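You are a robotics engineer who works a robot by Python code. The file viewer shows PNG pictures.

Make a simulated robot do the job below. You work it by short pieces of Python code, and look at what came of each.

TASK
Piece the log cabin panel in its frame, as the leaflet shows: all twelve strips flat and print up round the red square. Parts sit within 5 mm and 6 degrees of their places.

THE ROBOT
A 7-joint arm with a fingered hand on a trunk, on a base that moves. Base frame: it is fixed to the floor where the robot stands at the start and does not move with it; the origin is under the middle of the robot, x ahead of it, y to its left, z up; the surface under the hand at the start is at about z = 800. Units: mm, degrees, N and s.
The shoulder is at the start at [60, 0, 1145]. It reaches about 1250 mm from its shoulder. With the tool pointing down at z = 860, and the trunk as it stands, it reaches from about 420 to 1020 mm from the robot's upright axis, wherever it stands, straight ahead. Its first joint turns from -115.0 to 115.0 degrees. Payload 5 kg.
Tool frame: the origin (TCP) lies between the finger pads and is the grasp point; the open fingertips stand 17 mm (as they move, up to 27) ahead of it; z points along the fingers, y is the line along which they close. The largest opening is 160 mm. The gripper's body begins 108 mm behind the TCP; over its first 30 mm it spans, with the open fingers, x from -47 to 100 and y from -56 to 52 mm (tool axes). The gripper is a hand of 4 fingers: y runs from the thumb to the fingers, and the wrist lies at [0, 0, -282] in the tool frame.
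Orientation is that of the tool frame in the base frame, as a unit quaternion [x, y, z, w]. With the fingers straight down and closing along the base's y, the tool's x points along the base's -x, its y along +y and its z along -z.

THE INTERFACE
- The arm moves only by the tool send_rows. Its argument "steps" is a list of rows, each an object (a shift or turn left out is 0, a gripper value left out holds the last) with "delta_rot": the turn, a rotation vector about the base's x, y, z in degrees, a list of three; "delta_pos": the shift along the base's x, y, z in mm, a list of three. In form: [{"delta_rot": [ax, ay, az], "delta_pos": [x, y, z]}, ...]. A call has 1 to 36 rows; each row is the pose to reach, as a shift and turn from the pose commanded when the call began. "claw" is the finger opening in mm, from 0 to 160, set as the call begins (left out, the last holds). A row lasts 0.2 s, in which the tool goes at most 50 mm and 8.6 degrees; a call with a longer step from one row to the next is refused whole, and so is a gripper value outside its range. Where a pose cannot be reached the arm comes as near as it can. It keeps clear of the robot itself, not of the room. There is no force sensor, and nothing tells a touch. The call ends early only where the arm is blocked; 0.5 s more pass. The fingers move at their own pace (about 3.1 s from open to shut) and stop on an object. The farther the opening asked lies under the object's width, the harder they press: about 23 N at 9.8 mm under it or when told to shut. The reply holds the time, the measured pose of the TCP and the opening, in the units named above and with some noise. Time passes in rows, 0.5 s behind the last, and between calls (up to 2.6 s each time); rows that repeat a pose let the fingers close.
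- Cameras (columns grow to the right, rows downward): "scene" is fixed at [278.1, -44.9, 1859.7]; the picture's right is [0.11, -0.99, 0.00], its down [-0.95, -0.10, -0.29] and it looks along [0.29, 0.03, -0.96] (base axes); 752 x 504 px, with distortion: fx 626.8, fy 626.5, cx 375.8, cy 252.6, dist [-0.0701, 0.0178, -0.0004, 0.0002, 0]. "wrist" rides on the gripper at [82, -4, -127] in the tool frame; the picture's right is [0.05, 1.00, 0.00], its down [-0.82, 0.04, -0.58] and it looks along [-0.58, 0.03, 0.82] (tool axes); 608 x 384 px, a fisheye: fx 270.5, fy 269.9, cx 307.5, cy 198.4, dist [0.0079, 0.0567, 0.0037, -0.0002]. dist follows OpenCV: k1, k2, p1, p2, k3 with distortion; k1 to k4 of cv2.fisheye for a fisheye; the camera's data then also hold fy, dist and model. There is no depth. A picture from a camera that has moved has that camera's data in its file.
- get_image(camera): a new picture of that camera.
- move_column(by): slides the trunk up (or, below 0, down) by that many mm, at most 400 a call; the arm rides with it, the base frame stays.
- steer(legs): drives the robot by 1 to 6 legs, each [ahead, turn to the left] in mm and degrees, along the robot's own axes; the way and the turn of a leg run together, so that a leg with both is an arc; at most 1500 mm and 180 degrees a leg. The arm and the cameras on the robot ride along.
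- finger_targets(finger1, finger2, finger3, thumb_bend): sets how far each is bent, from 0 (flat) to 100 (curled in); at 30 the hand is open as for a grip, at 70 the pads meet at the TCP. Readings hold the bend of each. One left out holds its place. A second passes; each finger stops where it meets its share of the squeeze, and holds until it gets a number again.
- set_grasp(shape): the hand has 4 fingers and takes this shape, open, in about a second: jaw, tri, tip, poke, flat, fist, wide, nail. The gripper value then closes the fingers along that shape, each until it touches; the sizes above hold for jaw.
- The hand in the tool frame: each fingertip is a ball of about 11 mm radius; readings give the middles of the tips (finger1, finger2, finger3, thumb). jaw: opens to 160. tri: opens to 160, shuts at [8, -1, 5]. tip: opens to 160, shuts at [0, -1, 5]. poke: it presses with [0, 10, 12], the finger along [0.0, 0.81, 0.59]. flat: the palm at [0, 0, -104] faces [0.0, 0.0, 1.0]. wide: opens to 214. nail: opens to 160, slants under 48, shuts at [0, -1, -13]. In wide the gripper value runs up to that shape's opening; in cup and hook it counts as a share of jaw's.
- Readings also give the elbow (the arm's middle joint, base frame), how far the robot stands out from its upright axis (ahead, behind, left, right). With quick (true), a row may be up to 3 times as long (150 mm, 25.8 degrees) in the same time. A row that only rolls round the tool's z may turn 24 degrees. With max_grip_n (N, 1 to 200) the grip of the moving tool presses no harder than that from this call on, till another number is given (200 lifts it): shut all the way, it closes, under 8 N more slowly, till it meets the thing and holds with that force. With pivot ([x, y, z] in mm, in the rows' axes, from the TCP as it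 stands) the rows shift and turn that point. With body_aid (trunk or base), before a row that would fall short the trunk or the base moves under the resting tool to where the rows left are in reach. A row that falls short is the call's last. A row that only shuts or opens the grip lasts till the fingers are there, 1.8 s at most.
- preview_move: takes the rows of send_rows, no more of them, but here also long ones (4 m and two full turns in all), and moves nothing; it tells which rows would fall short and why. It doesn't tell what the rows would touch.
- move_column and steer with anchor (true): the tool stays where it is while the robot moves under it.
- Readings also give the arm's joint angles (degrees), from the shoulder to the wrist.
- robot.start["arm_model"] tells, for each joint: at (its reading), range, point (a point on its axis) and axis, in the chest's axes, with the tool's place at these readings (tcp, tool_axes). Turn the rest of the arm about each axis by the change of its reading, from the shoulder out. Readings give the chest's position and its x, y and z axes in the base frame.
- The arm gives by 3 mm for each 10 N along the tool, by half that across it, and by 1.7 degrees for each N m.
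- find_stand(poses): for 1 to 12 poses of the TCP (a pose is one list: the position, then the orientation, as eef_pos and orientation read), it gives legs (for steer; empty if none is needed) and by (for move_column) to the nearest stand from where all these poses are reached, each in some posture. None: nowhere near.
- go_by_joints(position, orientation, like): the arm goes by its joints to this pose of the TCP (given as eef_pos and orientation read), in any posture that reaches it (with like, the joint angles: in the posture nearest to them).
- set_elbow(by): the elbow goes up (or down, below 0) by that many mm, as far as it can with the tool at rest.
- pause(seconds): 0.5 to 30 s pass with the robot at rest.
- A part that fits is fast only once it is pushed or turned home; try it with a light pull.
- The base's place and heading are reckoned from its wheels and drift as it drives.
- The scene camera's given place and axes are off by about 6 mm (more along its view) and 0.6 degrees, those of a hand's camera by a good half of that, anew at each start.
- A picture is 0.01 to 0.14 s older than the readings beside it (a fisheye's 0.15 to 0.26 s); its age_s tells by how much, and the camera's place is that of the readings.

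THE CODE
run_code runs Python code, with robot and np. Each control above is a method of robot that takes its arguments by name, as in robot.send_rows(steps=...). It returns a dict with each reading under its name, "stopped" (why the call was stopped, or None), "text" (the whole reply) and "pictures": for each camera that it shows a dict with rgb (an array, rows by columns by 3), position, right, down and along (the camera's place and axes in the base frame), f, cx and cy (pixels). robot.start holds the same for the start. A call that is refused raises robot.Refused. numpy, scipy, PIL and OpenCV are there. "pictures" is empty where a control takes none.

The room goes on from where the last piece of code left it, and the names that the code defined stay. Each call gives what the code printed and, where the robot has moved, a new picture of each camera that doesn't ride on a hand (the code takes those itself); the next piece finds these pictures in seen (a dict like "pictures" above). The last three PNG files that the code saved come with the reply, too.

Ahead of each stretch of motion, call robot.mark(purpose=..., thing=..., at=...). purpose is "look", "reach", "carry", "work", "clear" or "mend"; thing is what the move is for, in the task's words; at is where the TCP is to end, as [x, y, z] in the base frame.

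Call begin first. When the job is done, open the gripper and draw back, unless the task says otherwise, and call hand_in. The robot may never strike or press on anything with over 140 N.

Request:
begin()

```text
The code runs in /workdir/runs/start0.
t: 0.0
eef_pos: [595.3, -421.2, 1050.0]
orientation: [0.001, 1.0, -0.001, 0.0]
gripper_width: 160.0
shape: jaw
bend: [30.0, 30.0, 30.0, 30.0]
fingertips: [[30.6, 90.3, 6.1], [0.1, 90.1, 6.9], [-30.0, 89.2, 6.6], [-0.3, -91.9, 4.1]]
joint angles: [53.4, 30.3, 20.8, 96.0, -12.5, 56.0, -118.2]
elbow: [243.9, -221.4, 1555.8]
trunk travel left (down, up): [-500.0, 490.0]
robot x, y, heading: [3.3, 0.8, 0.0]
stands out: [662.0, 310.0, 350.0, 529.0]
chest position: [-0.0, -0.7, 1144.4]
chest axes: [[1.0, 0.0, -0.0001], [0.0, 1.0, 0.0001], [0.0001, -0.0001, 1.0]]
at 0 s; pictures: scene
```

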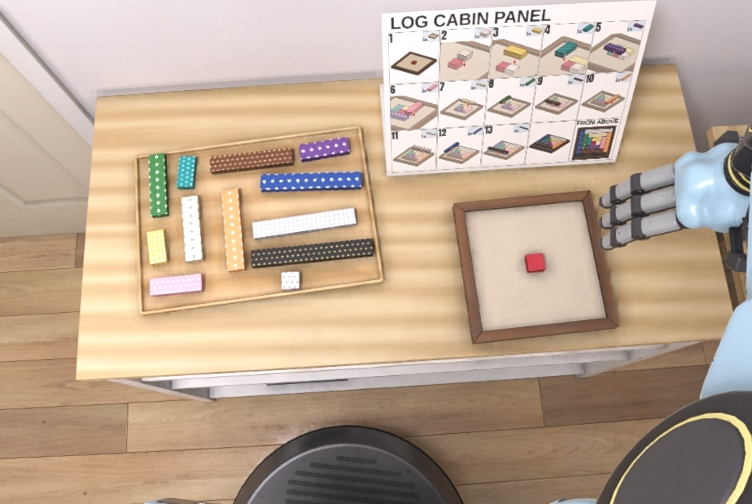

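```python
import cv2, json
from PIL import Image
print(robot.start.keys())
for k,v in robot.start.items():
    if k not in('pictures',): print(k, v)
p=robot.start['pictures']['scene']
print({k:v for k,v in p.items() if k!='rgb'})
def save(name, rgb, box=None, s=1):
    im=Image.fromarray(rgb)
    if box: im=im.crop(box)
    if s!=1: im=im.resize((int(im.width*s),int(im.height*s)),Image.LANCZOS)
    im.save(name)
save('leaf.png',p['rgb'],(375,0,665,185),5)
save('tray.png',p['rgb'],(125,115,395,325),5)
w=robot.get_image(camera='wrist')
print(w.keys())
pw=w['pictures']['wrist']
print({k:v for k,v in pw.items() if k!='rgb'})
save('w.png',pw['rgb'],None,2)
```

```text
dict_keys(['stopped', 'text', 't', 'eef_pos', 'orientation', 'gripper_width', 'shape', 'bend', 'fingertips', 'joint angles', 'elbow', 'trunk travel left (down, up)', 'robot x, y, heading', 'stands out', 'chest position', 'chest axes', 'pictures', 'arm_model'])
stopped None
text t: 0.0
eef_pos: [595.3, -421.2, 1050.0]
orientation: [0.001, 1.0, -0.001, 0.0]
gripper_width: 160.0
shape: jaw
bend: [30.0, 30.0, 30.0, 30.0]
fingertips: [[30.6, 90.3, 6.1], [0.1, 90.1, 6.9], [-30.0, 89.2, 6.6], [-0.3, -91.9, 4.1]]
joint angles: [53.4, 30.3, 20.8, 96.0, -12.5, 56.0, -118.2]
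elbow: [243.9, -221.4, 1555.8]
trunk travel left (down, up): [-500.0, 490.0]
robot x, y, heading: [3.3, 0.8, 0.0]
stands out: [662.0, 310.0, 350.0, 529.0]
chest position: [-0.0, -0.7, 1144.4]
chest axes: [[1.0, 0.0, -0.0001], [0.0, 1.0, 0.0001], [0.0001, -0.0001, 1.0]]
t 0.0
eef_pos [595.3, -421.2, 1050.0]
orientation [0.001, 1.0, -0.001, 0.0]
gripper_width 160.0
shape jaw
bend [30.0, 30.0, 30.0, 30.0]
fingertips [[30.6, 90.3, 6.1], [0.1, 90.1, 6.9], [-30.0, 89.2, 6.6], [-0.3, -91.9, 4.1]]
joint angles [53.4, 30.3, 20.8, 96.0, -12.5, 56.0, -118.2]
elbow [243.9, -221.4, 1555.8]
trunk travel left (down, up) [-500.0, 490.0]
robot x, y, heading [3.3, 0.8, 0.0]
stands out [662.0, 310.0, 350.0, 529.0]
chest position [-0.0, -0.7, 1144.4]
chest axes [[1.0, 0.0, -0.0001], [0.0, 1.0, 0.0001], [0.0001, -0.0001, 1.0]]
arm_model {'at': [53.35, 30.28, 20.75, 96.03, -12.47, 55.96, -118.18], 'range': [[-112.0, 112.0], [-18.0, 155.0], [-147.0, 147.0], [2.0, 147.0], [-164.0, 164.0], [-115.0, 115.0], [-172.0, 172.0]], 'point': [[59.9, 0.1, -99.9], [59.9, 0.1, 0.1], [105.0, -60.4, 129.4], [243.3, -220.6, 410.8], [367.4, -297.7, 363.3], [596.3, -420.4, 187.9], [596.3, -420.4, 117.9]], 'axis': [[0.0001, -0.0001, -1.0], [0.8023, 0.5969, 0.0], [0.301, -0.4045, 0.8636], [0.5676, 0.8037, 0.1786], [0.7305, -0.3915, -0.5596], [0.4722, 0.8815, -0.0004], [0.0, -0.0004, -1.0]], 'slides': [False, False, False, False, False, False, False], 'tcp': [596.3, -420.5, -93.8], 'tool_axes': [[-1.0, -0.0001, 0.0], [-0.0001, 1.0, -0.0004], [0.0, -0.0004, -1.0]]}
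{'position': array([ 278.1,  -44.9, 1859.7]), 'right': array([ 0.109, -0.994,  0.   ]), 'down': array([-0.9498, -0.1042, -0.2949]), 'along': array([ 0.2932,  0.0322, -0.9555]), 'f': 626.8, 'cx': 375.8, 'cy': 252.6, 'fy': 626.5, 'dist': array([-0.0701,  0.0178, -0.0004,  0.0002,  0.    ]), 'model': 'radial', 'age_s': 0.042}
dict_keys(['stopped', 'text', 'taken', 'pictures'])
{'position': array([ 514.2, -425.7, 1178.8]), 'right': array([-5.130e-02,  9.987e-01, -4.000e-04]), 'down': array([0.8149, 0.0421, 0.578 ]), 'along': array([ 0.5774,  0.0295, -0.816 ]), 'f': 270.5, 'cx': 307.5, 'cy': 198.4, 'fy': 269.9, 'dist': array([ 0.0079,  0.0567,  0.0037, -0.0002]), 'model': 'fisheye', 'age_s': 0.201}
at 0 s; pictures: leaf.png, tray.png, w.png
```

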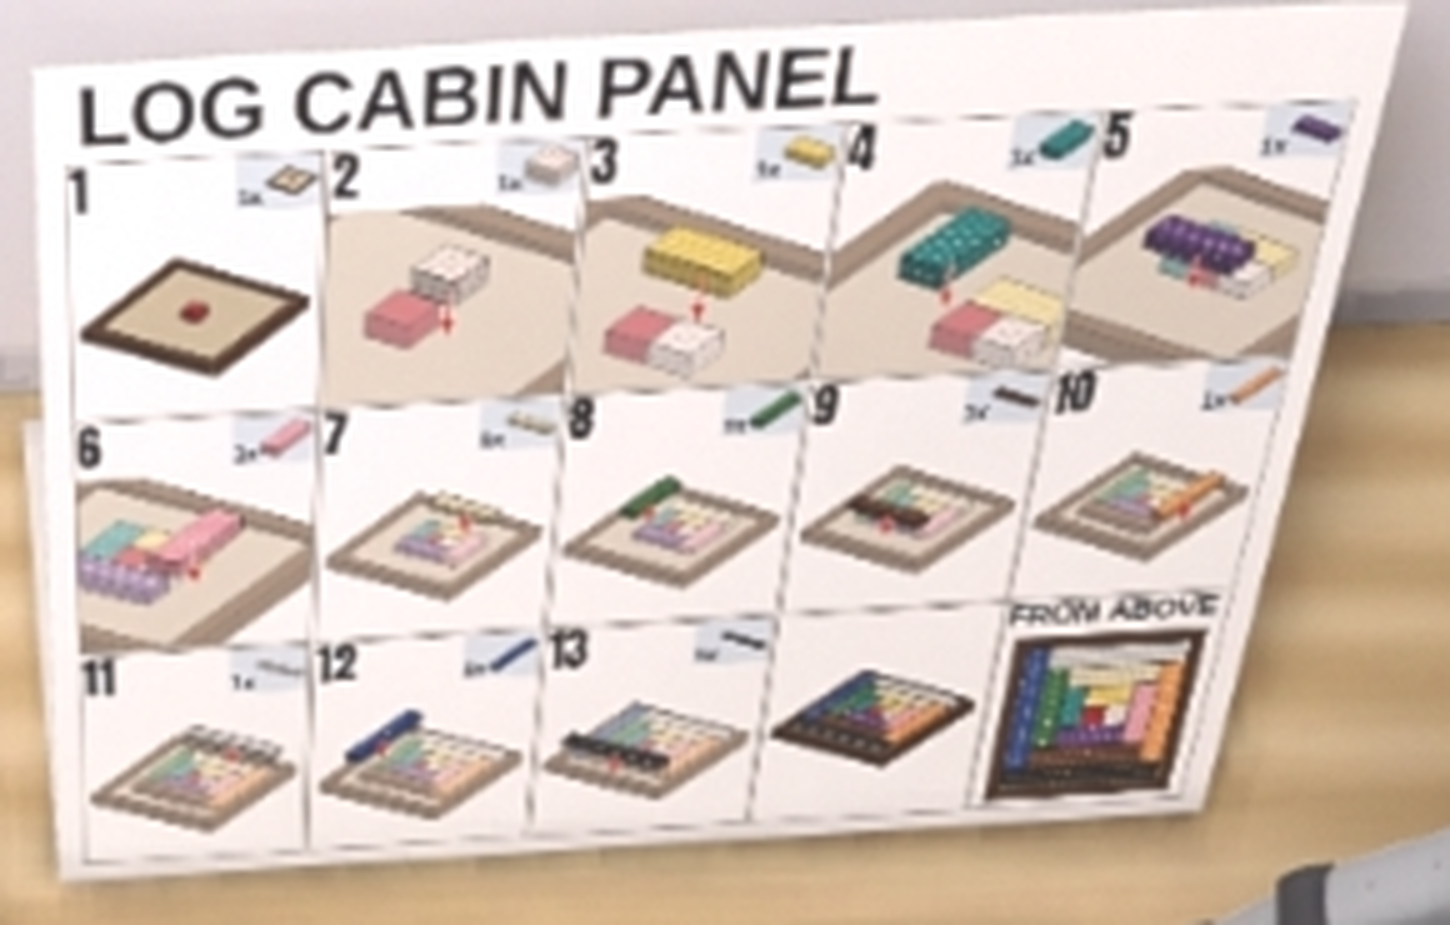

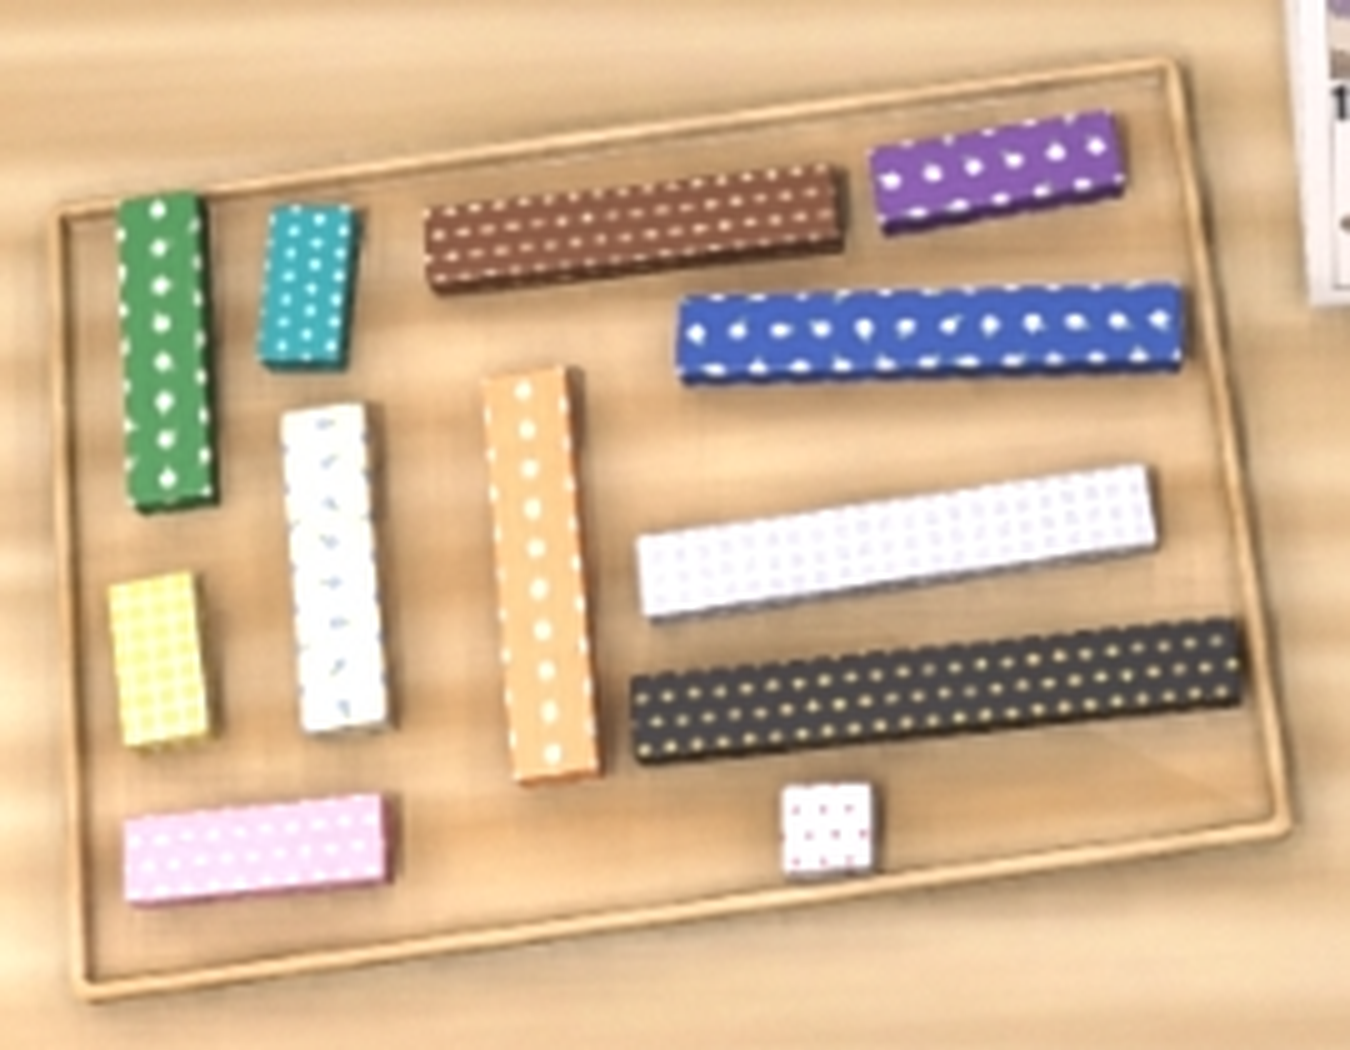

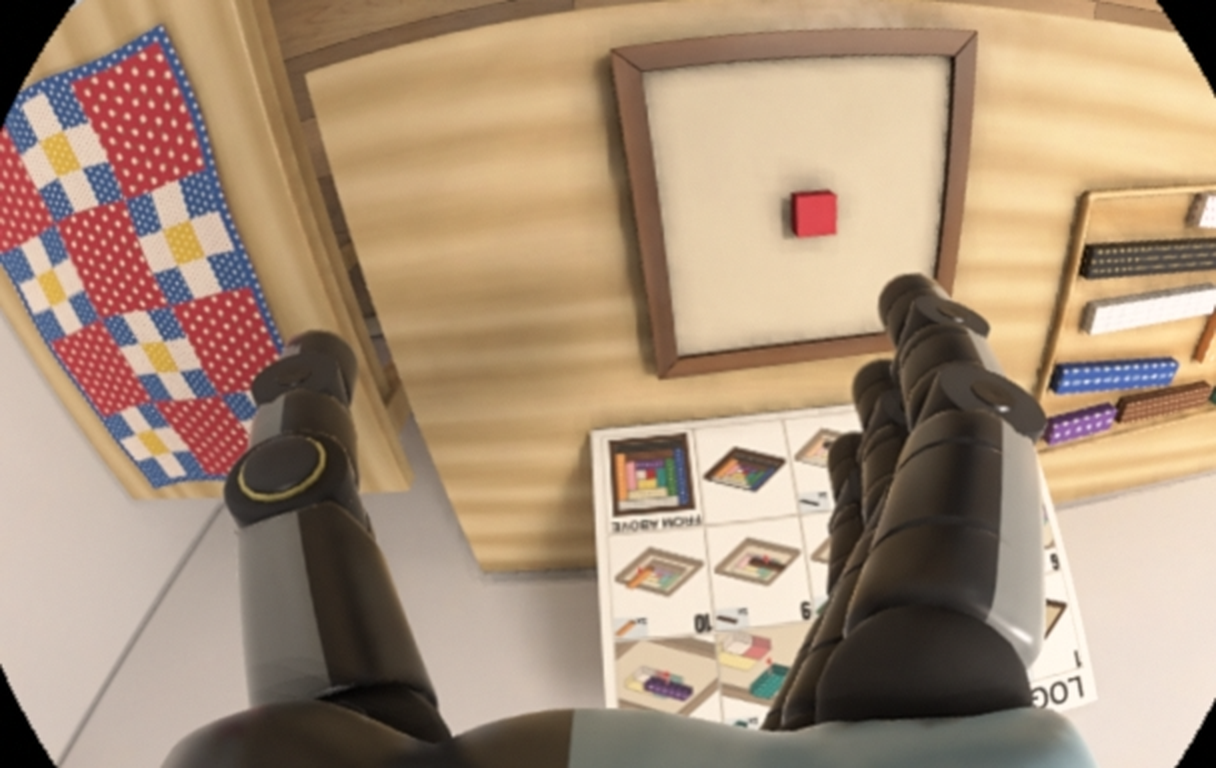

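```python
from scipy.spatial.transform import Rotation as Rot
def Kmat(p): return np.array([[p['f'],0,p['cx']],[0,p.get('fy',p['f']),p['cy']],[0,0,1.]])
def Rcam(p):
    M=np.array([p['right'],p['down'],p['along']],float)
    u,s,vt=np.linalg.svd(M); return u@vt
def proj(p,P):
    P=np.asarray(P,float).reshape(-1,3)
    c=(P-p['position'])@Rcam(p).T
    if p['model']=='fisheye':
        r=np.hypot(c[:,0],c[:,1]); th=np.arctan2(r,c[:,2]); k=p['dist']
        td=th*(1+k[0]*th**2+k[1]*th**4+k[2]*th**6+k[3]*th**8)
        s=td/np.maximum(r,1e-9); x=c[:,0]*s; y=c[:,1]*s
    else:
        a=c[:,0]/c[:,2]; b=c[:,1]/c[:,2]; k=p['dist']; r2=a*a+b*b
        rad=1+k[0]*r2+k[1]*r2**2+k[4]*r2**3
        x=a*rad+2*k[2]*a*b+k[3]*(r2+2*a*a); y=b*rad+k[2]*(r2+2*b*b)+2*k[3]*a*b
    return np.stack([p['f']*x+p['cx'],p['fy']*y+p['cy']],1)
def ray(p,uv):
    uv=np.asarray(uv,float).reshape(-1,2)
    if p['model']=='fisheye':
        x=(uv[:,0]-p['cx'])/p['f']; y=(uv[:,1]-p['cy'])/p['fy']; td=np.hypot(x,y); k=p['dist']; th=td.copy()
        for _ in range(30):
            f=th*(1+k[0]*th**2+k[1]*th**4+k[2]*th**6+k[3]*th**8)-td
            th-=f/(1+3*k[0]*th**2+5*k[1]*th**4+7*k[2]*th**6+9*k[3]*th**8)
        s=np.sin(th)/np.maximum(td,1e-9); d=np.stack([x*s,y*s,np.cos(th)],1)
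    else:
        n=cv2.undistortPoints(uv.reshape(-1,1,2),Kmat(p),np.array(p['dist'])).reshape(-1,2)
        d=np.c_[n,np.ones(len(n))]; d/=np.linalg.norm(d,axis=1)[:,None]
    return d@Rcam(p)
def hit(p,uv,z):
    d=ray(p,uv); t=(z-p['position'][2])/d[:,2]; return p['position']+d*t[:,None]
def ortho(p,x0,x1,y0,y1,z,s=3,grid=None):
    # picture: up=+x, left=+y
    xs=x1-(np.arange(int((x1-x0)*s)))/s; ys=y1-(np.arange(int((y1-y0)*s)))/s
    X,Y=np.meshgrid(xs,ys,indexing='ij')
    uv=proj(p,np.stack([X,Y,np.full_like(X,z)],-1)).reshape(X.shape+(2,)).astype(np.float32)
    im=cv2.remap(p['rgb'],uv[...,0],uv[...,1],cv2.INTER_CUBIC)
    if grid:
        for x in range(int(np.ceil(x0/grid)*grid),int(x1),grid):
            r=int(round((x1-x)*s)); cv2.line(im,(0,r),(12,r),(0,0,0),1); cv2.putText(im,str(x),(14,r+4),0,0.4,(0,0,0),1)
        for y in range(int(np.ceil(y0/grid)*grid),int(y1),grid):
            c=int(round((y1-y)*s)); cv2.line(im,(c,0),(c,12),(0,0,0),1); cv2.putText(im,str(y),(c-14,24),0,0.4,(0,0,0),1)
    return im
S0=p; W0=pw
Image.fromarray(ortho(S0,430,880,-60,440,812,2.5,50)).save('o1.png')
Image.fromarray(np.hstack([ortho(S0,360,700,-500,-140,805,2,50),ortho(W0,360,700,-500,-140,805,2,50)])).save('o2.png')
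a=Image.fromarray(S0['rgb']).crop((565,112,627,168)).resize((744,672),Image.BICUBIC)
b=Image.fromarray(W0['rgb']).crop((296,208,358,264)).rotate(180).resize((744,672),Image.BICUBIC)
Image.fromarray(np.hstack([np.array(a),np.array(b)])).save('plan.png')
```

```text
at 0 s; pictures: o1.png, o2.png, plan.png
```

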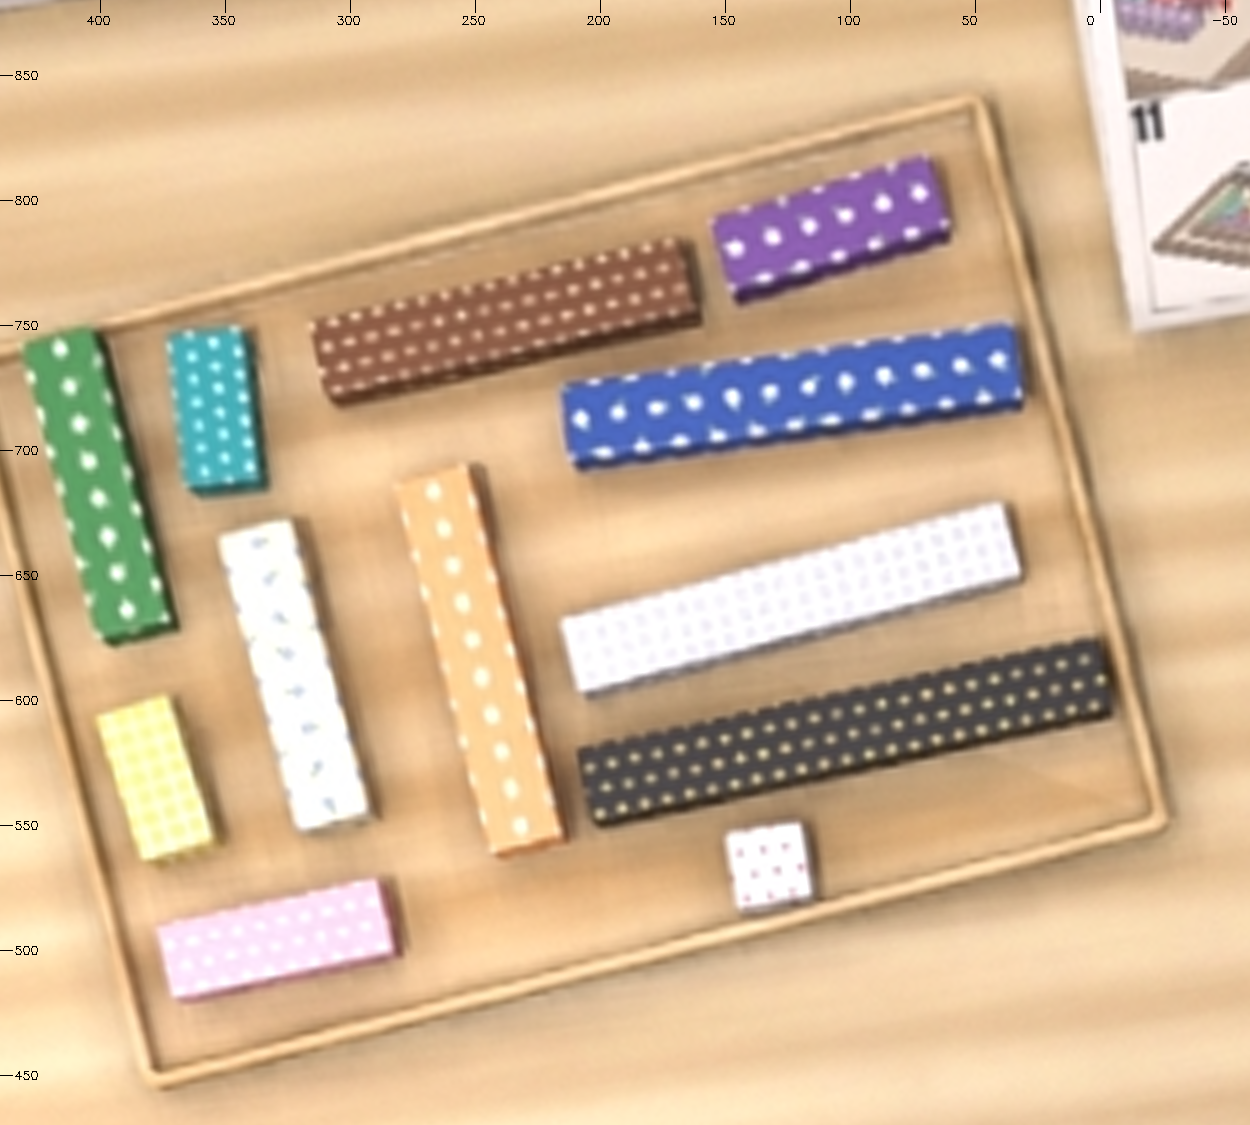

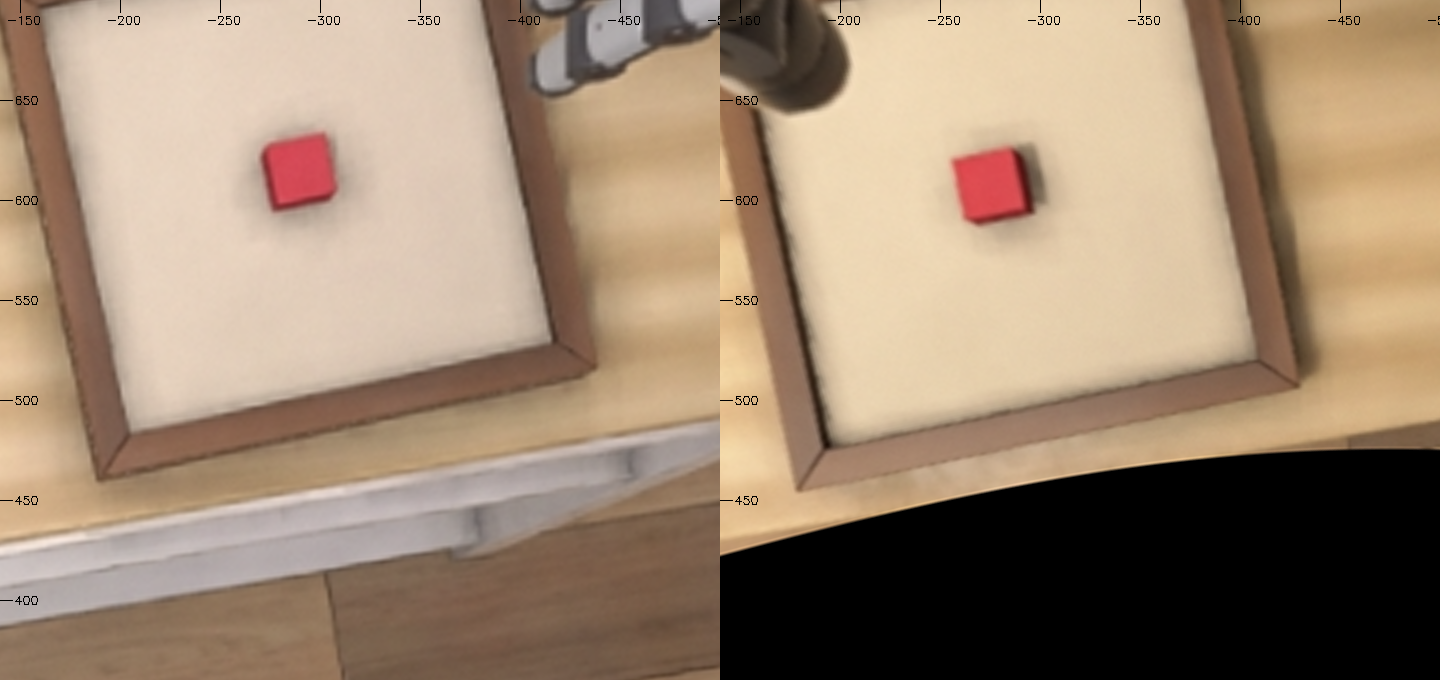

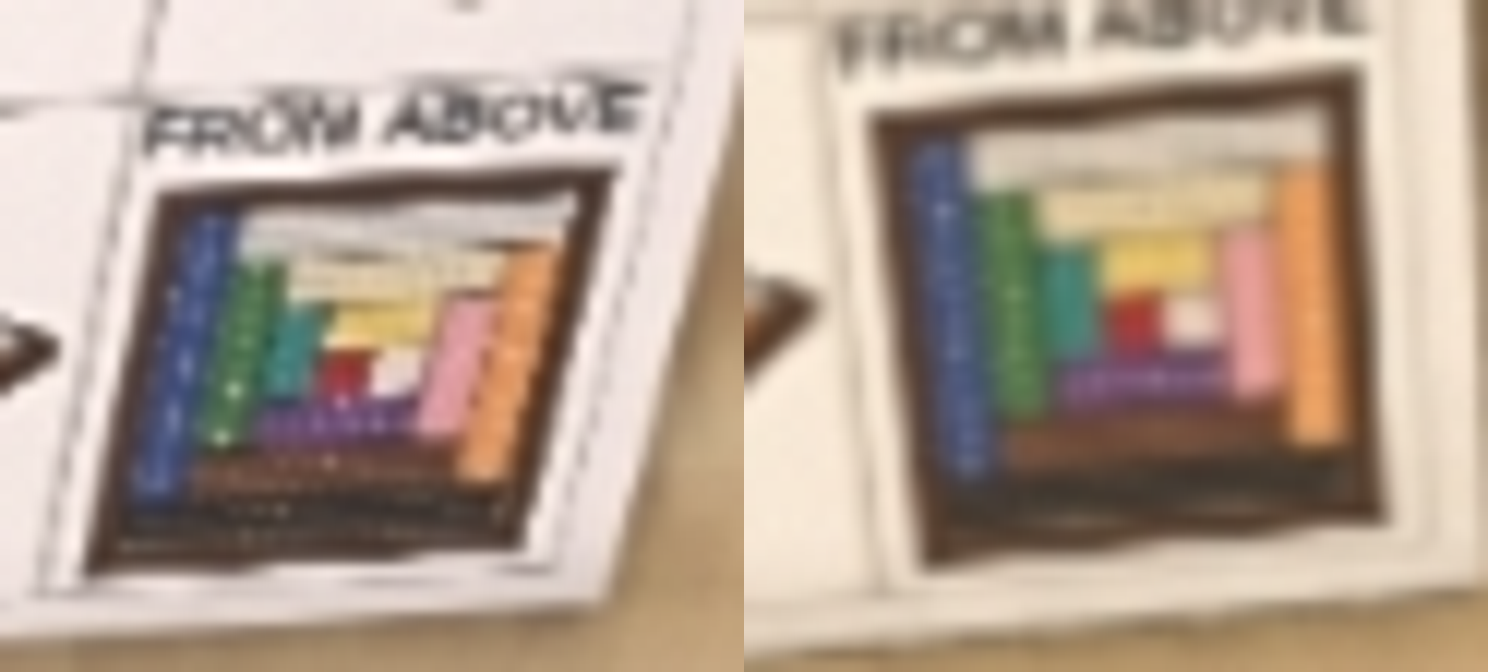

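```python
def avg_img(cam,n=6):
    ps=[robot.get_image(camera=cam)['pictures'][cam] for _ in range(n)]
    q=dict(ps[0]); q['rgb']=np.clip(np.mean([x['rgb'].astype(float) for x in ps],0)+.5,0,255).astype(np.uint8)
    for k in('position','right','down','along'): q[k]=np.mean([x[k] for x in ps],0)
    q['sd']=np.std([x['position'] for x in ps],0)
    return q
S0=avg_img('scene',8); W0=avg_img('wrist',8)
print(W0['position'],W0['sd'],S0['position'],S0['sd'])
def zoom(p,box,s,tick=10):
    x0,y0,x1,y1=box
    M=np.array([[s,0,-x0*s],[0,s,-y0*s]],float)  # pixel centre (x,y) -> ((x-x0)s,(y-y0)s)
    im=cv2.warpAffine(p['rgb'],M,(int((x1-x0)*s),int((y1-y0)*s)),flags=cv2.INTER_CUBIC)
    for x in range(int(np.ceil(x0/tick)*tick),int(x1),tick):
        c=int((x-x0)*s); cv2.line(im,(c,0),(c,8),(0,0,255),1); cv2.putText(im,str(x),(c-12,20),0,0.4,(0,0,255),1)
    for y in range(int(np.ceil(y0/tick)*tick),int(y1),tick):
        r=int((y-y0)*s); cv2.line(im,(0,r),(8,r),(0,0,255),1); cv2.putText(im,str(y),(10,r+4),0,0.4,(0,0,255),1)
    return im
def sv(n,im): Image.fromarray(im).save(n)
sv('a.png',zoom(W0,(295,5,505,200),6))
sv('b.png',zoom(S0,(445,182,630,352),6))
sv('c.png',zoom(W0,(500,80,608,240),7))
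```

```text
[ 514.2 -425.7 1178.8] [1.13686838e-13 5.68434189e-14 0.00000000e+00] [ 278.1  -44.9 1859.7] [5.68434189e-14 7.10542736e-15 2.27373675e-13]
at 0 s; pictures: a.png, b.png, c.png
```

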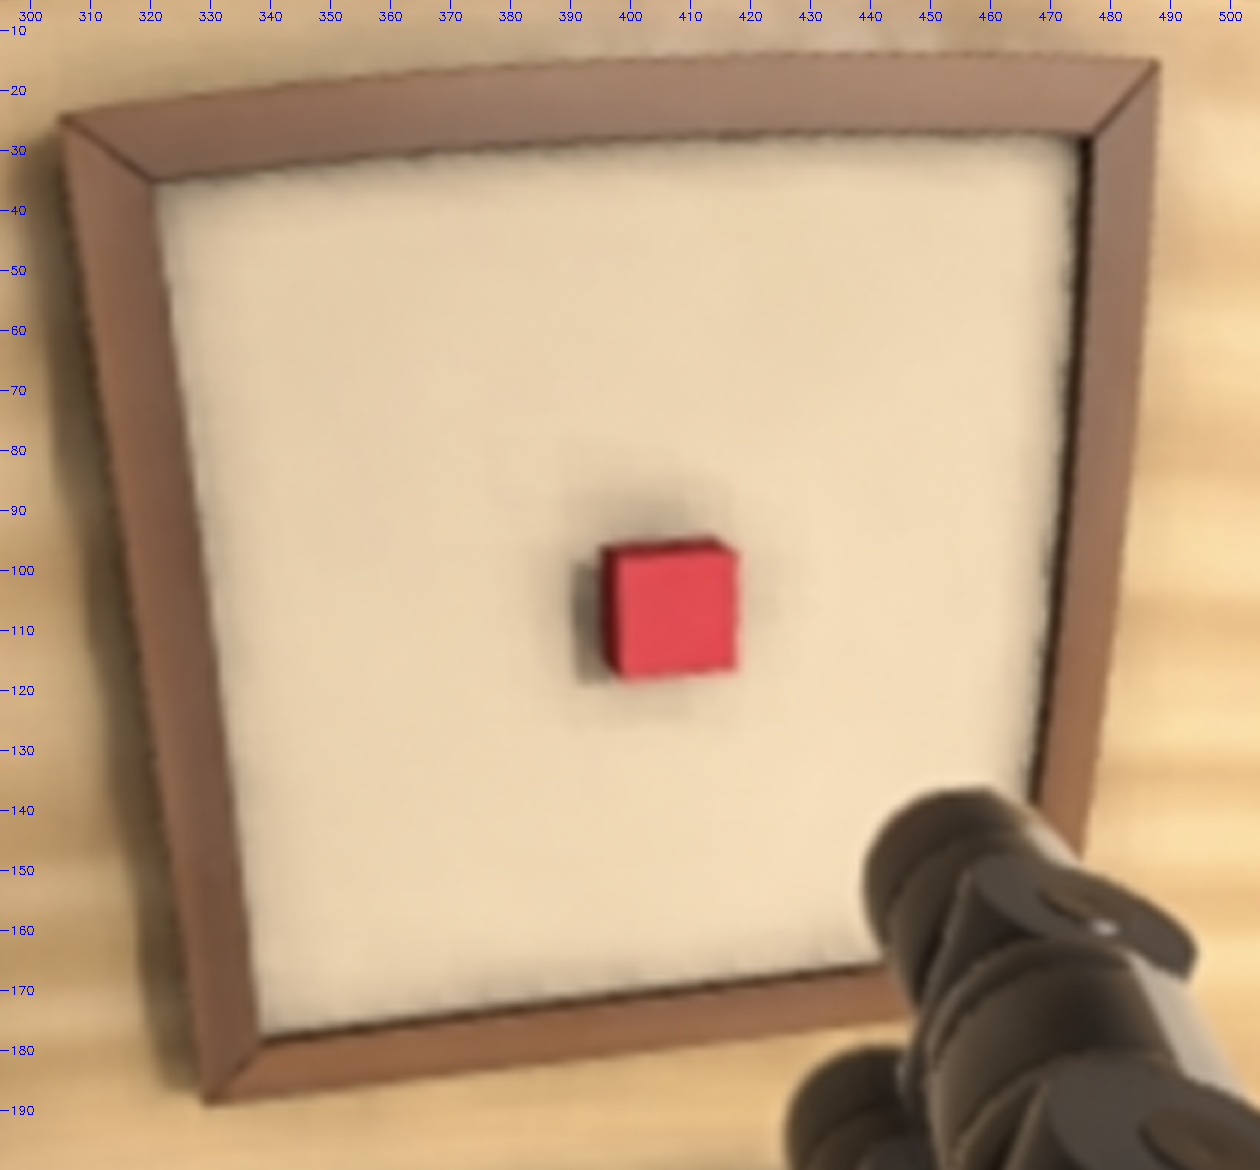

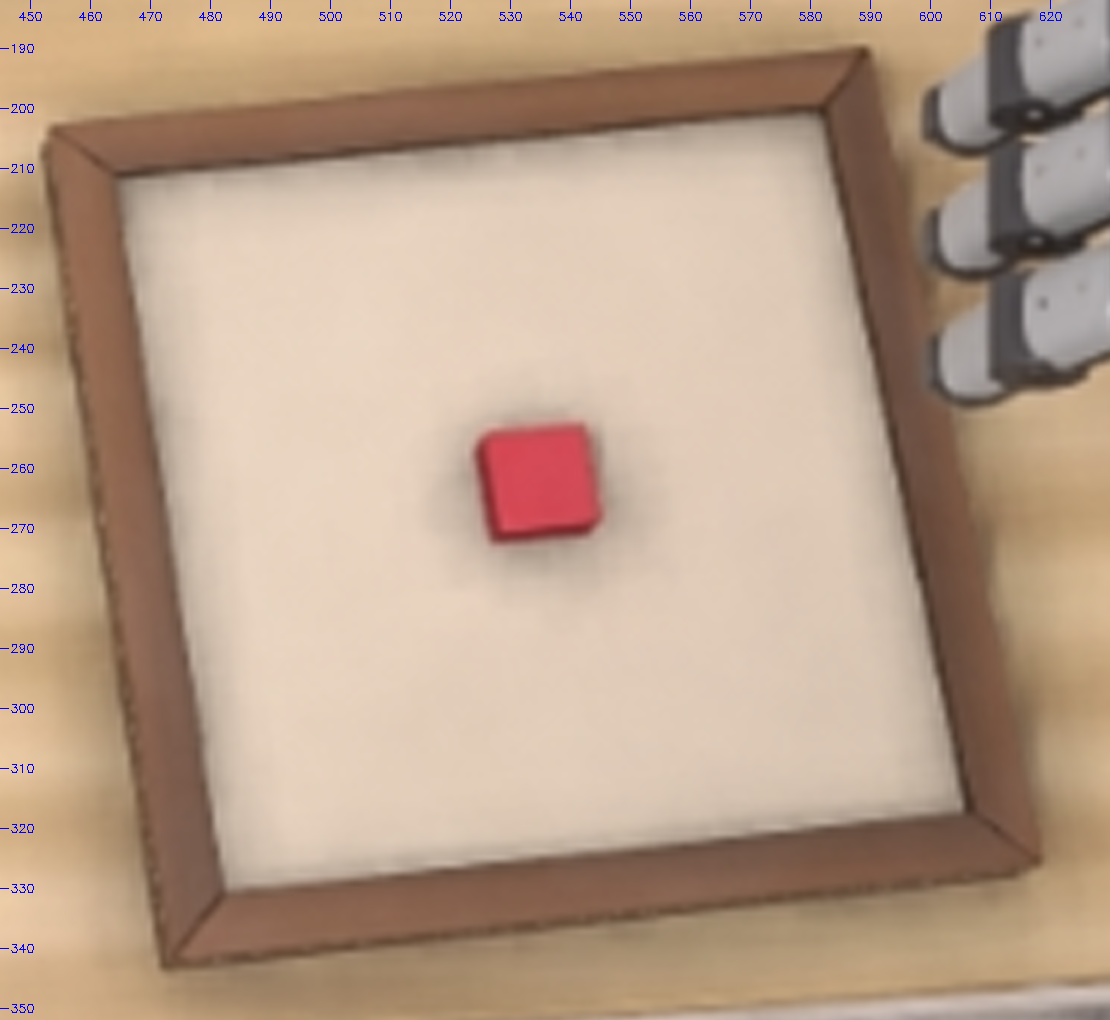

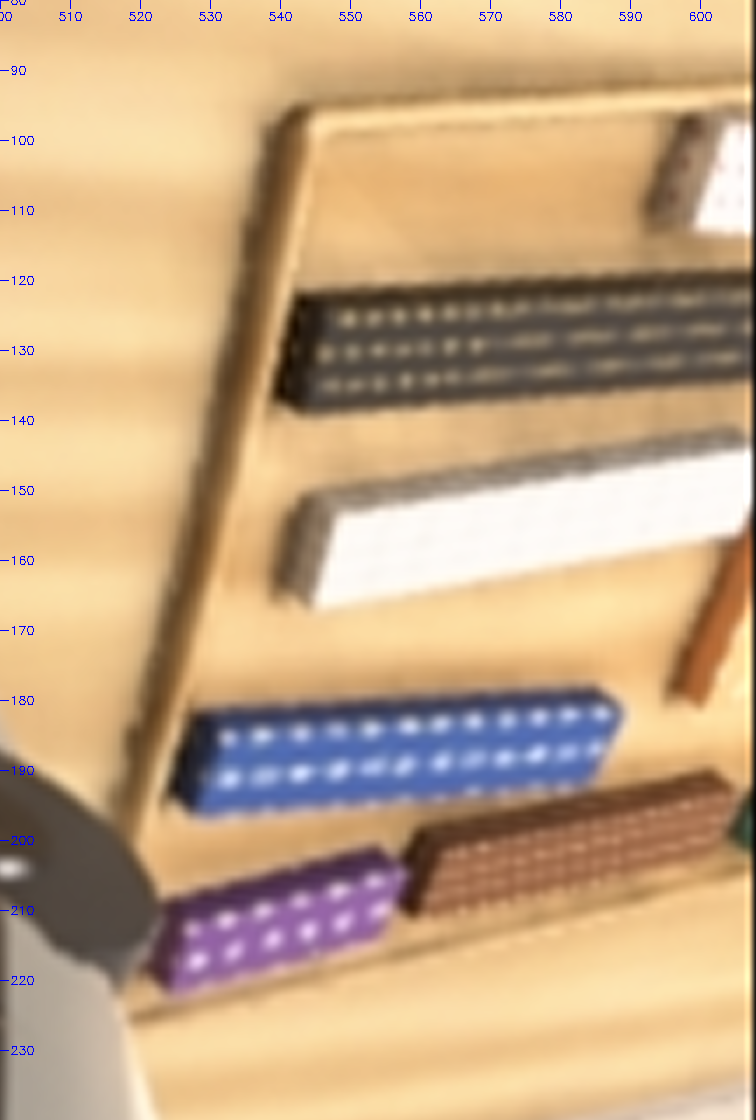

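```python
def height(p,top,bot,ztop):
    T=hit(p,[top],ztop)[0]; d=ray(p,[bot])[0]; c=p['position']
    t=((T-c)[:2]@d[:2])/(d[:2]@d[:2]); B=c+t*d
    return round(ztop-B[2],1), np.round(B[:2]-T[:2],1)
for t,b in [((398.5,98.0),(395,96)),((418,96.8),(414.5,94.5)),((398.7,118.3),(395.5,115.5)),((547.5,153.5),(543.5,150.8)),((543.8,166.5),(539.8,163.5)),((477,28),(474.5,28.2)),((598.8,112.8),(592.5,110.5))]:
    print(height(W0,t,b,818))
def tri(ps,uvs):
    A=np.zeros((3,3));b=np.zeros(3)
    for p,uv in zip(ps,uvs):
        d=ray(p,[uv])[0]; M=np.eye(3)-np.outer(d,d); A+=M; b+=M@p['position']
    X=np.linalg.solve(A,b); return X,[np.round(proj(p,X)[0]-uv,1) for p,uv in zip(ps,uvs)]
corr=[((606,317.2),(320.3,35.3)),((482.3,330.5),(477,27.8)),((582.3,199.8),(338,178.2)),((618.3,325.2),(305,24.5)),((473,342),(488,15)),((589.3,189.7),(328.8,189)),((545,268.3),(398.5,98)),((528.5,270.3),(418,96.8)),((542.3,252.5),(398.7,118.3)),((525.8,254),(417.7,116.3))]
for a,b in corr: print(tri([S0,W0],[a,b]))
for z in (805,810,815):
    P=hit(S0,[(606,317.2),(482.3,330.5),(464.5,211),(582.3,199.8)],z); print(z,[round(np.linalg.norm(P[i]-P[i-1]),1) for i in range(4)],P.mean(0))
    P=hit(W0,[(320.3,35.3),(477,27.8),(338,178.2)],z); print(np.linalg.norm(P[0]-P[1]),np.linalg.norm(P[0]-P[2]),(P[1]+P[2])/2)
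tips=np.array(robot.start['fingertips']); R0=Rot.from_quat(robot.start['orientation']).as_matrix(); T=tips@R0.T+robot.start['eef_pos']
print(proj(S0,T),proj(W0,T))
def drawball(im,p,C,box,s,r=11,col=(255,0,0)):
    d=C-p['position']; D=np.linalg.norm(d); d/=D; a=np.cross(d,[1,0.1,0.2]); a/=np.linalg.norm(a); b=np.cross(d,a)
    th=np.linspace(0,2*np.pi,40); P=C+r*(np.outer(np.cos(th),a)+np.outer(np.sin(th),b))
    uv=(proj(p,P)-box[:2])*s
    cv2.polylines(im,[np.round(uv*8).astype(np.int32)],True,col,1,cv2.LINE_AA,3)
box=np.array((100,120,520,300)); im=zoom(W0,box,3.4,20)
for C in T: drawball(im,W0,C,box,3.4)
sv('a.png',im)
box=np.array((580,130,752,290)); im=zoom(S0,box,6,20)
for C in T: drawball(im,S0,C,box,6)
sv('b.png',im)
```

```text
(np.float64(14.6), array([ 0.9, -0.6]))
(np.float64(13.9), array([ 0.2, -0.1]))
(np.float64(14.4), array([ 0.5, -0.4]))
(np.float64(11.4), array([ 0.1, -0. ]))
(np.float64(12.1), array([ 0.1, -0. ]))
(np.float64(6.3), array([0.5, 0.1]))
(np.float64(14.6), array([ 0.7, -0. ]))
(array([ 521.50174705, -409.03415992,  828.77942545]), [array([0.6, 1.1]), array([0.8, 1.5])])
(array([ 478.70918446, -202.36687449,  822.80189854]), [array([0.2, 0.8]), array([0.2, 1.1])])
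(array([ 734.0303514 , -367.54371472,  815.74025801]), [array([-0.9,  2. ]), array([-0.8,  2.3])])
(array([ 509.05582869, -428.0580422 ,  834.21281375]), [array([0.6, 1. ]), array([0.8, 1.3])])
(array([ 458.09388286, -188.45712852,  820.84460581]), [array([0.3, 0.8]), array([0.2, 1.1])])
(array([ 755.94346855, -380.27579928,  814.49398253]), [array([-1.1,  1.9]), array([-0.9,  2.2])])
(array([ 592.92604876, -300.94780597,  833.9489129 ]), [array([0.1, 2. ]), array([0.1, 2.5])])
(array([ 587.33241977, -273.14217303,  832.47395348]), [array([0.1, 1.6]), array([0.1, 2.1])])
(array([ 621.22673233, -295.26571662,  833.31494002]), [array([-0.1,  1.8]), array([-0.1,  2.2])])
(array([ 615.59413957, -267.25096584,  832.00077411]), [array([-0.1,  1.9]), array([-0.1,  2.3])])
805 [np.float64(218.3), np.float64(216.6), np.float64(218.2), np.float64(217.8)] [ 613.11760543 -288.27380424  805.        ]
221.6674092244559 220.4592994582134 [ 605.81474572 -278.43454747  805.        ]
810 [np.float64(217.2), np.float64(215.6), np.float64(217.2), np.float64(216.7)] [ 611.52939264 -287.1200458   810.        ]
218.70235559652045 217.51040567198797 [ 604.58929433 -280.40439033  810.        ]
815 [np.float64(216.2), np.float64(214.6), np.float64(216.2), np.float64(215.7)] [ 609.94117985 -285.96628737  815.        ]
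215.73730196858494 214.56151188576257 [ 603.36384294 -282.3742332   815.        ]
[[605.14905783 251.15840312]
 [605.1407029  230.55508695]
 [605.86216535 210.45303853]
 [734.31628626 243.44929961]] [[462.62151982 143.32811821]
 [446.90506154 185.44607372]
 [431.98363354 221.37648575]
 [160.74689073 175.63025009]]
at 0 s; pictures: a.png, b.png
```

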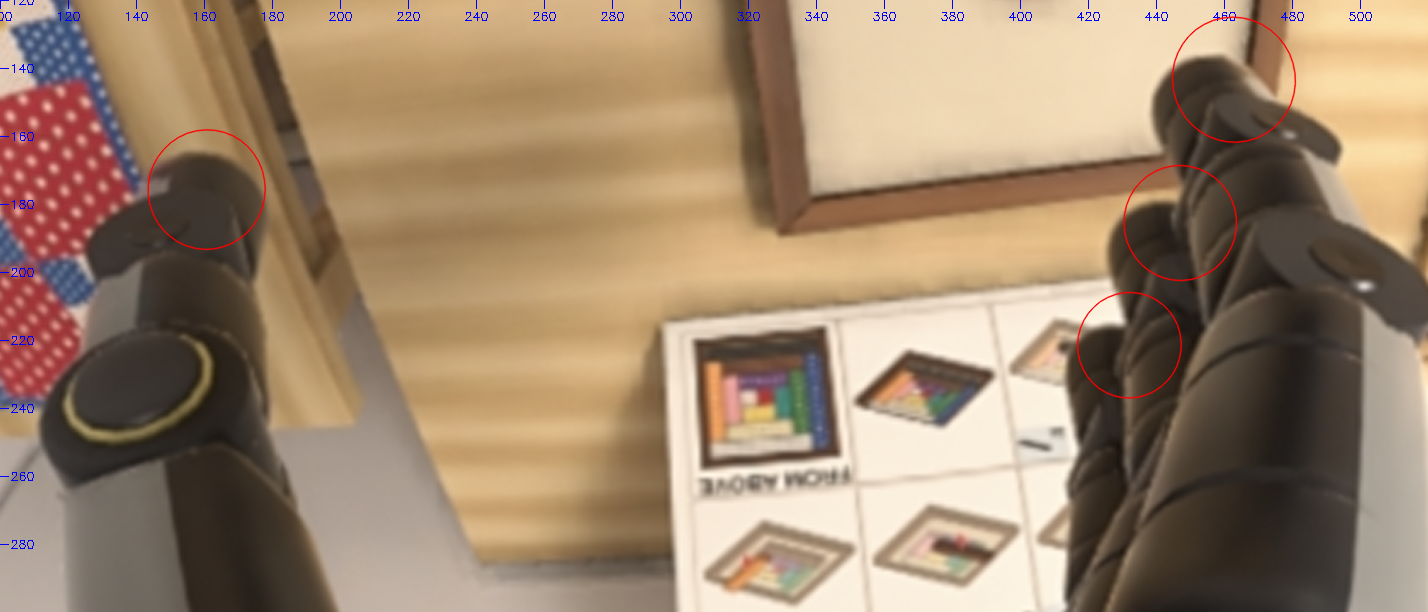

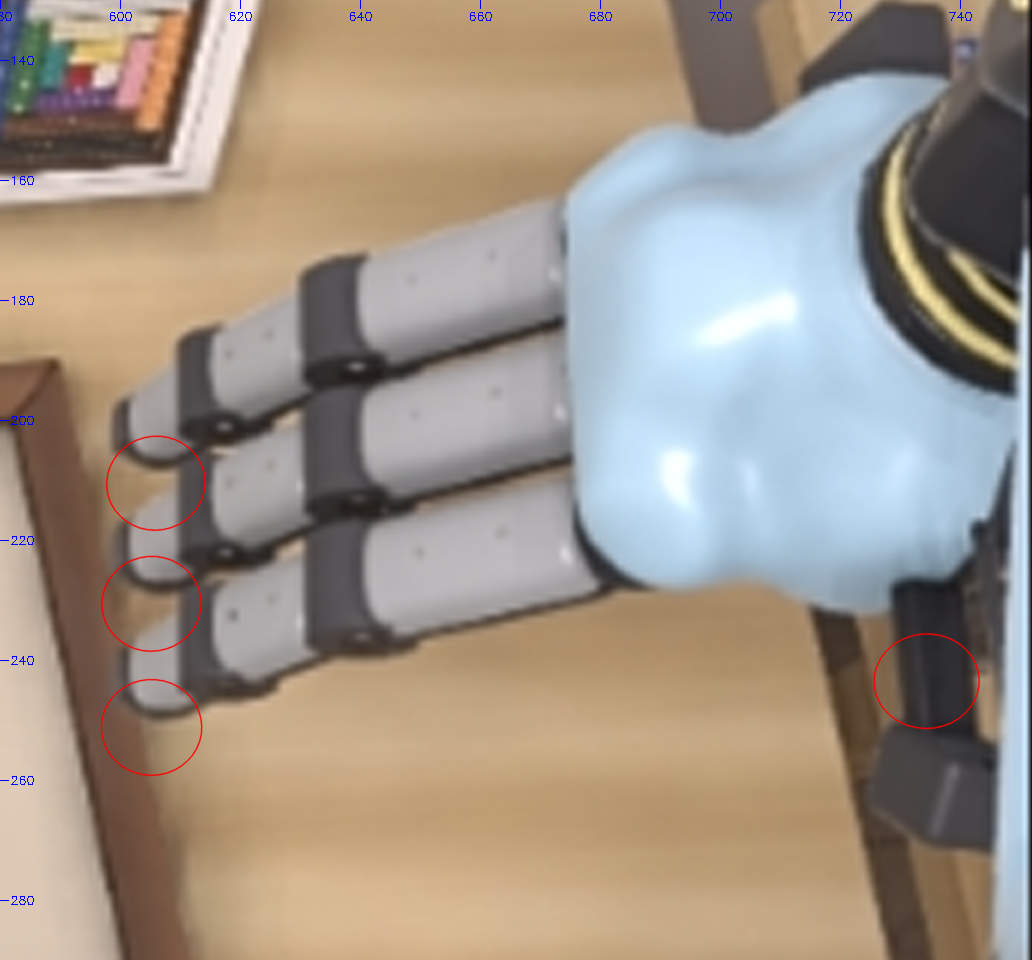

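```python
def Rtool(psi,tilt=0.0):
    # psi: heading of tool y (thumb->fingers); tilt>0: fingers' side lower than the thumb
    a=np.radians(psi); y=np.array([np.cos(a),np.sin(a),0]); z=np.array([0,0,-1.]); x=np.cross(y,z)
    R=np.stack([x,y,z],1)
    return Rot.from_matrix(R)*Rot.from_rotvec([np.radians(tilt),0,0])
CMD={'p':np.array([596.3,-421.2,1050.5]),'R':Rtool(90)}
LOG=[]; PICS=[]
def note(r,show=True):
    LOG.append(r); global LAST; LAST=r
    if show:
        Rm=Rot.from_quat(r['orientation'])
        print('t',r['t'],'stop',r['stopped'],'pos',r['eef_pos'],'err',np.round(np.array(r['eef_pos'])-CMD['p'],1),'rerr',np.round((Rm*CMD['R'].inv()).as_rotvec(degrees=True),2),'w',r['gripper_width'])
        print('  tips',r['fingertips'],'bend',r['bend'],'\n  j',r['joint angles'],'elbow',r['elbow'],'base',r['robot x, y, heading'],'chest',r['chest position'])
    return r
def rows_from(poses):
    return [{'delta_pos':[float(v) for v in (p-CMD['p'])],'delta_rot':[float(v) for v in (R*CMD['R'].inv()).as_rotvec(degrees=True)]} for p,R in poses]
def send(poses,show=True,**kw):
    r=robot.send_rows(steps=rows_from(poses),**kw)
    CMD['p']=np.array(poses[-1][0],float); CMD['R']=poses[-1][1]
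    if r['stopped']: print('STOPPED',r['text'])
    return note(r,show)
def line(p1,R1=None,n=None,v=40,w=7.5,p0=None,R0=None,ease=True):
    p0=CMD['p'] if p0 is None else np.array(p0,float); R0=CMD['R'] if R0 is None else R0; R1=R0 if R1 is None else R1
    p1=np.array(p1,float); rv=(R1*R0.inv()).as_rotvec()
    need=max(np.linalg.norm(p1-p0)/v,np.degrees(np.linalg.norm(rv))/w,1e-6)
    if n is None: n=int(np.ceil(need))+(1 if ease and need>1 else 0)
    wts=np.ones(n)
    if ease and n>2: wts[0]=wts[-1]=0.5
    s=np.cumsum(wts)/wts.sum()
    return [(p0+(p1-p0)*k,Rot.from_rotvec(rv*k)*R0) for k in s]
def snap(tag):
    w=avg_img('wrist',4); s=avg_img('scene',4)
    d={'tag':tag,'w':w,'s':s,'r':LAST,'cmd':(CMD['p'].copy(),CMD['R'])}; PICS.append(d); return d
LAST=robot.start
PICS.append({'tag':'start','w':W0,'s':S0,'r':robot.start,'cmd':(CMD['p'].copy(),CMD['R'])})
robot.mark(purpose='reach',thing='white square strip',at=[525,140,815])
note(robot.set_grasp(shape='tip'))
send(line([572,-235,990],Rtool(92)),claw=40)
d=snap('way1'); print(d['w']['position'])
save('a.png',d['w']['rgb'],None,2.2)
```

```text
t 0.9 stop None pos [595.3, -421.2, 1050.0] err [-1.   0.  -0.5] rerr [-0.11  0.   -0.11] w 160.0
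  tips [[29.7, 118.0, -9.2], [0.1, 90.1, 6.9], [-30.5, 118.0, -9.1], [0.4, -93.5, 3.8]] bend [6.0, 30.0, 6.0, 25.0] 
  j [53.4, 30.3, 20.8, 96.0, -12.5, 56.0, -118.2] elbow [243.9, -221.4, 1555.8] base [3.3, 0.8, 0.0] chest [-0.0, -0.8, 1144.4]
t 2.6 stop None pos [570.5, -233.9, 990.1] err [-1.5  1.1  0.1] rerr [-0.34 -0.12 -0.05] w 79.8
  tips [[29.4, 125.2, -14.7], [0.6, 41.4, 5.5], [-29.6, 125.6, -15.2], [0.6, -58.3, 3.6]] bend [1.0, 54.0, 1.0, 47.0] 
  j [43.3, 23.3, 22.4, 117.2, -13.5, 41.6, -104.3] elbow [246.3, -148.0, 1588.2] base [3.3, 0.8, 0.0] chest [0.1, -0.7, 1144.4]
[ 487.8  -240.75 1118.  ]
at 3 s; pictures: scene, a.png
```

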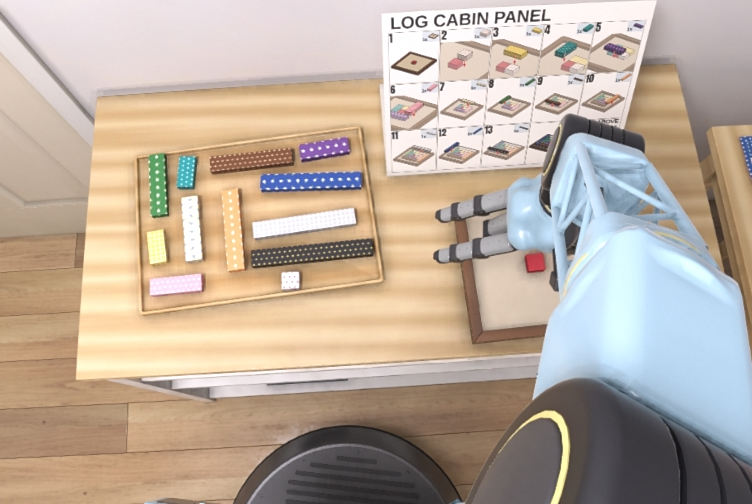

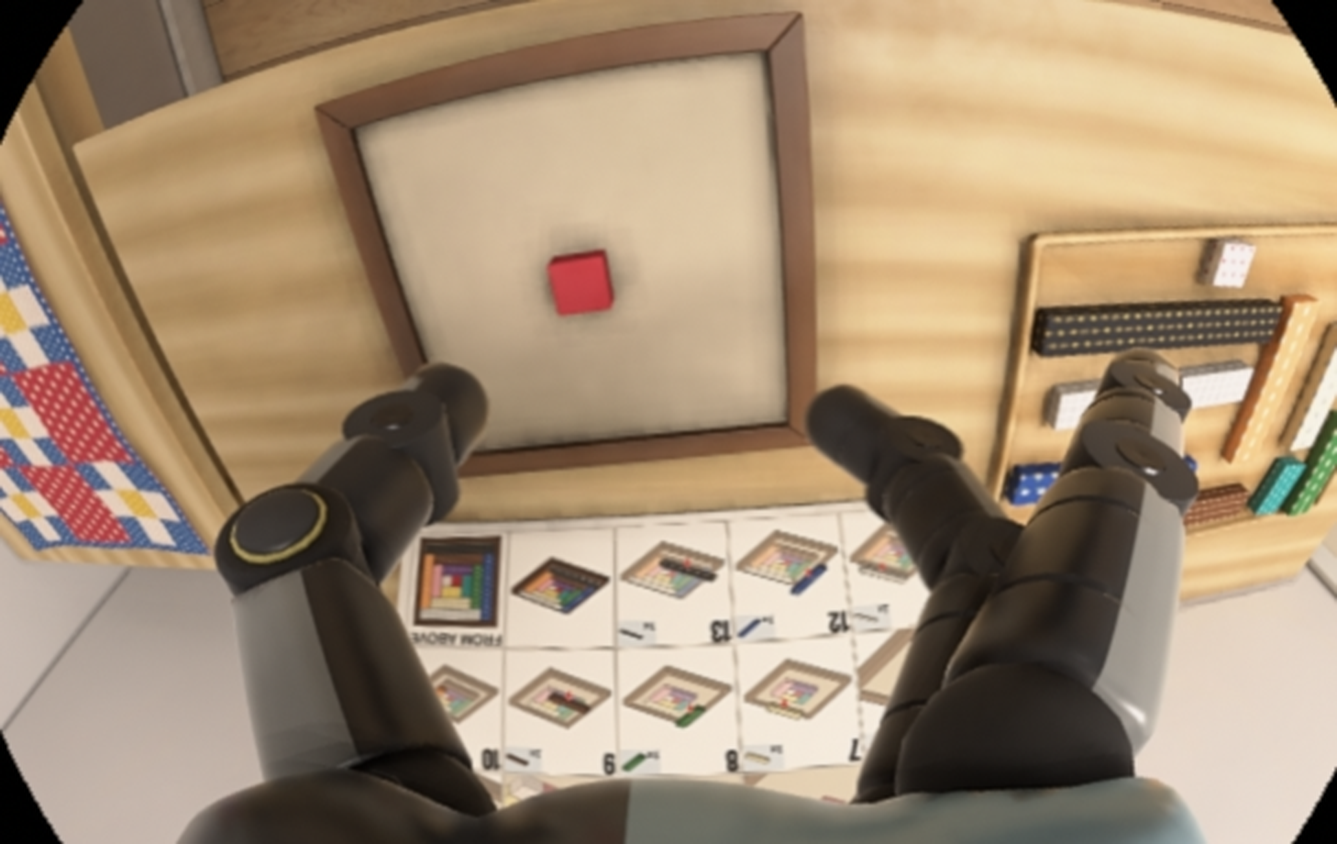

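```python
send(line([538,60,925],Rtool(96)),claw=44)
d=snap('way2'); print(d['w']['position'])
save('a.png',d['w']['rgb'],None,2.2)
```

```text
t 5.6 stop None pos [538.5, 59.4, 925.4] err [ 0.5 -0.6  0.4] rerr [-0.11 -0.01 -0.16] w 44.4
  tips [[29.7, 121.8, -12.4], [0.5, 32.5, 6.5], [-30.0, 120.2, -11.6], [-0.1, -35.1, 4.7]] bend [3.0, 59.0, 4.0, 59.0] 
  j [13.4, 23.4, 23.5, 129.9, -18.9, 29.8, -70.9] elbow [294.7, -37.9, 1590.8] base [3.3, 0.8, 0.0] chest [-0.0, -0.6, 1144.4]
[ 456.7   46.8 1052. ]
at 6 s; pictures: scene, a.png
```

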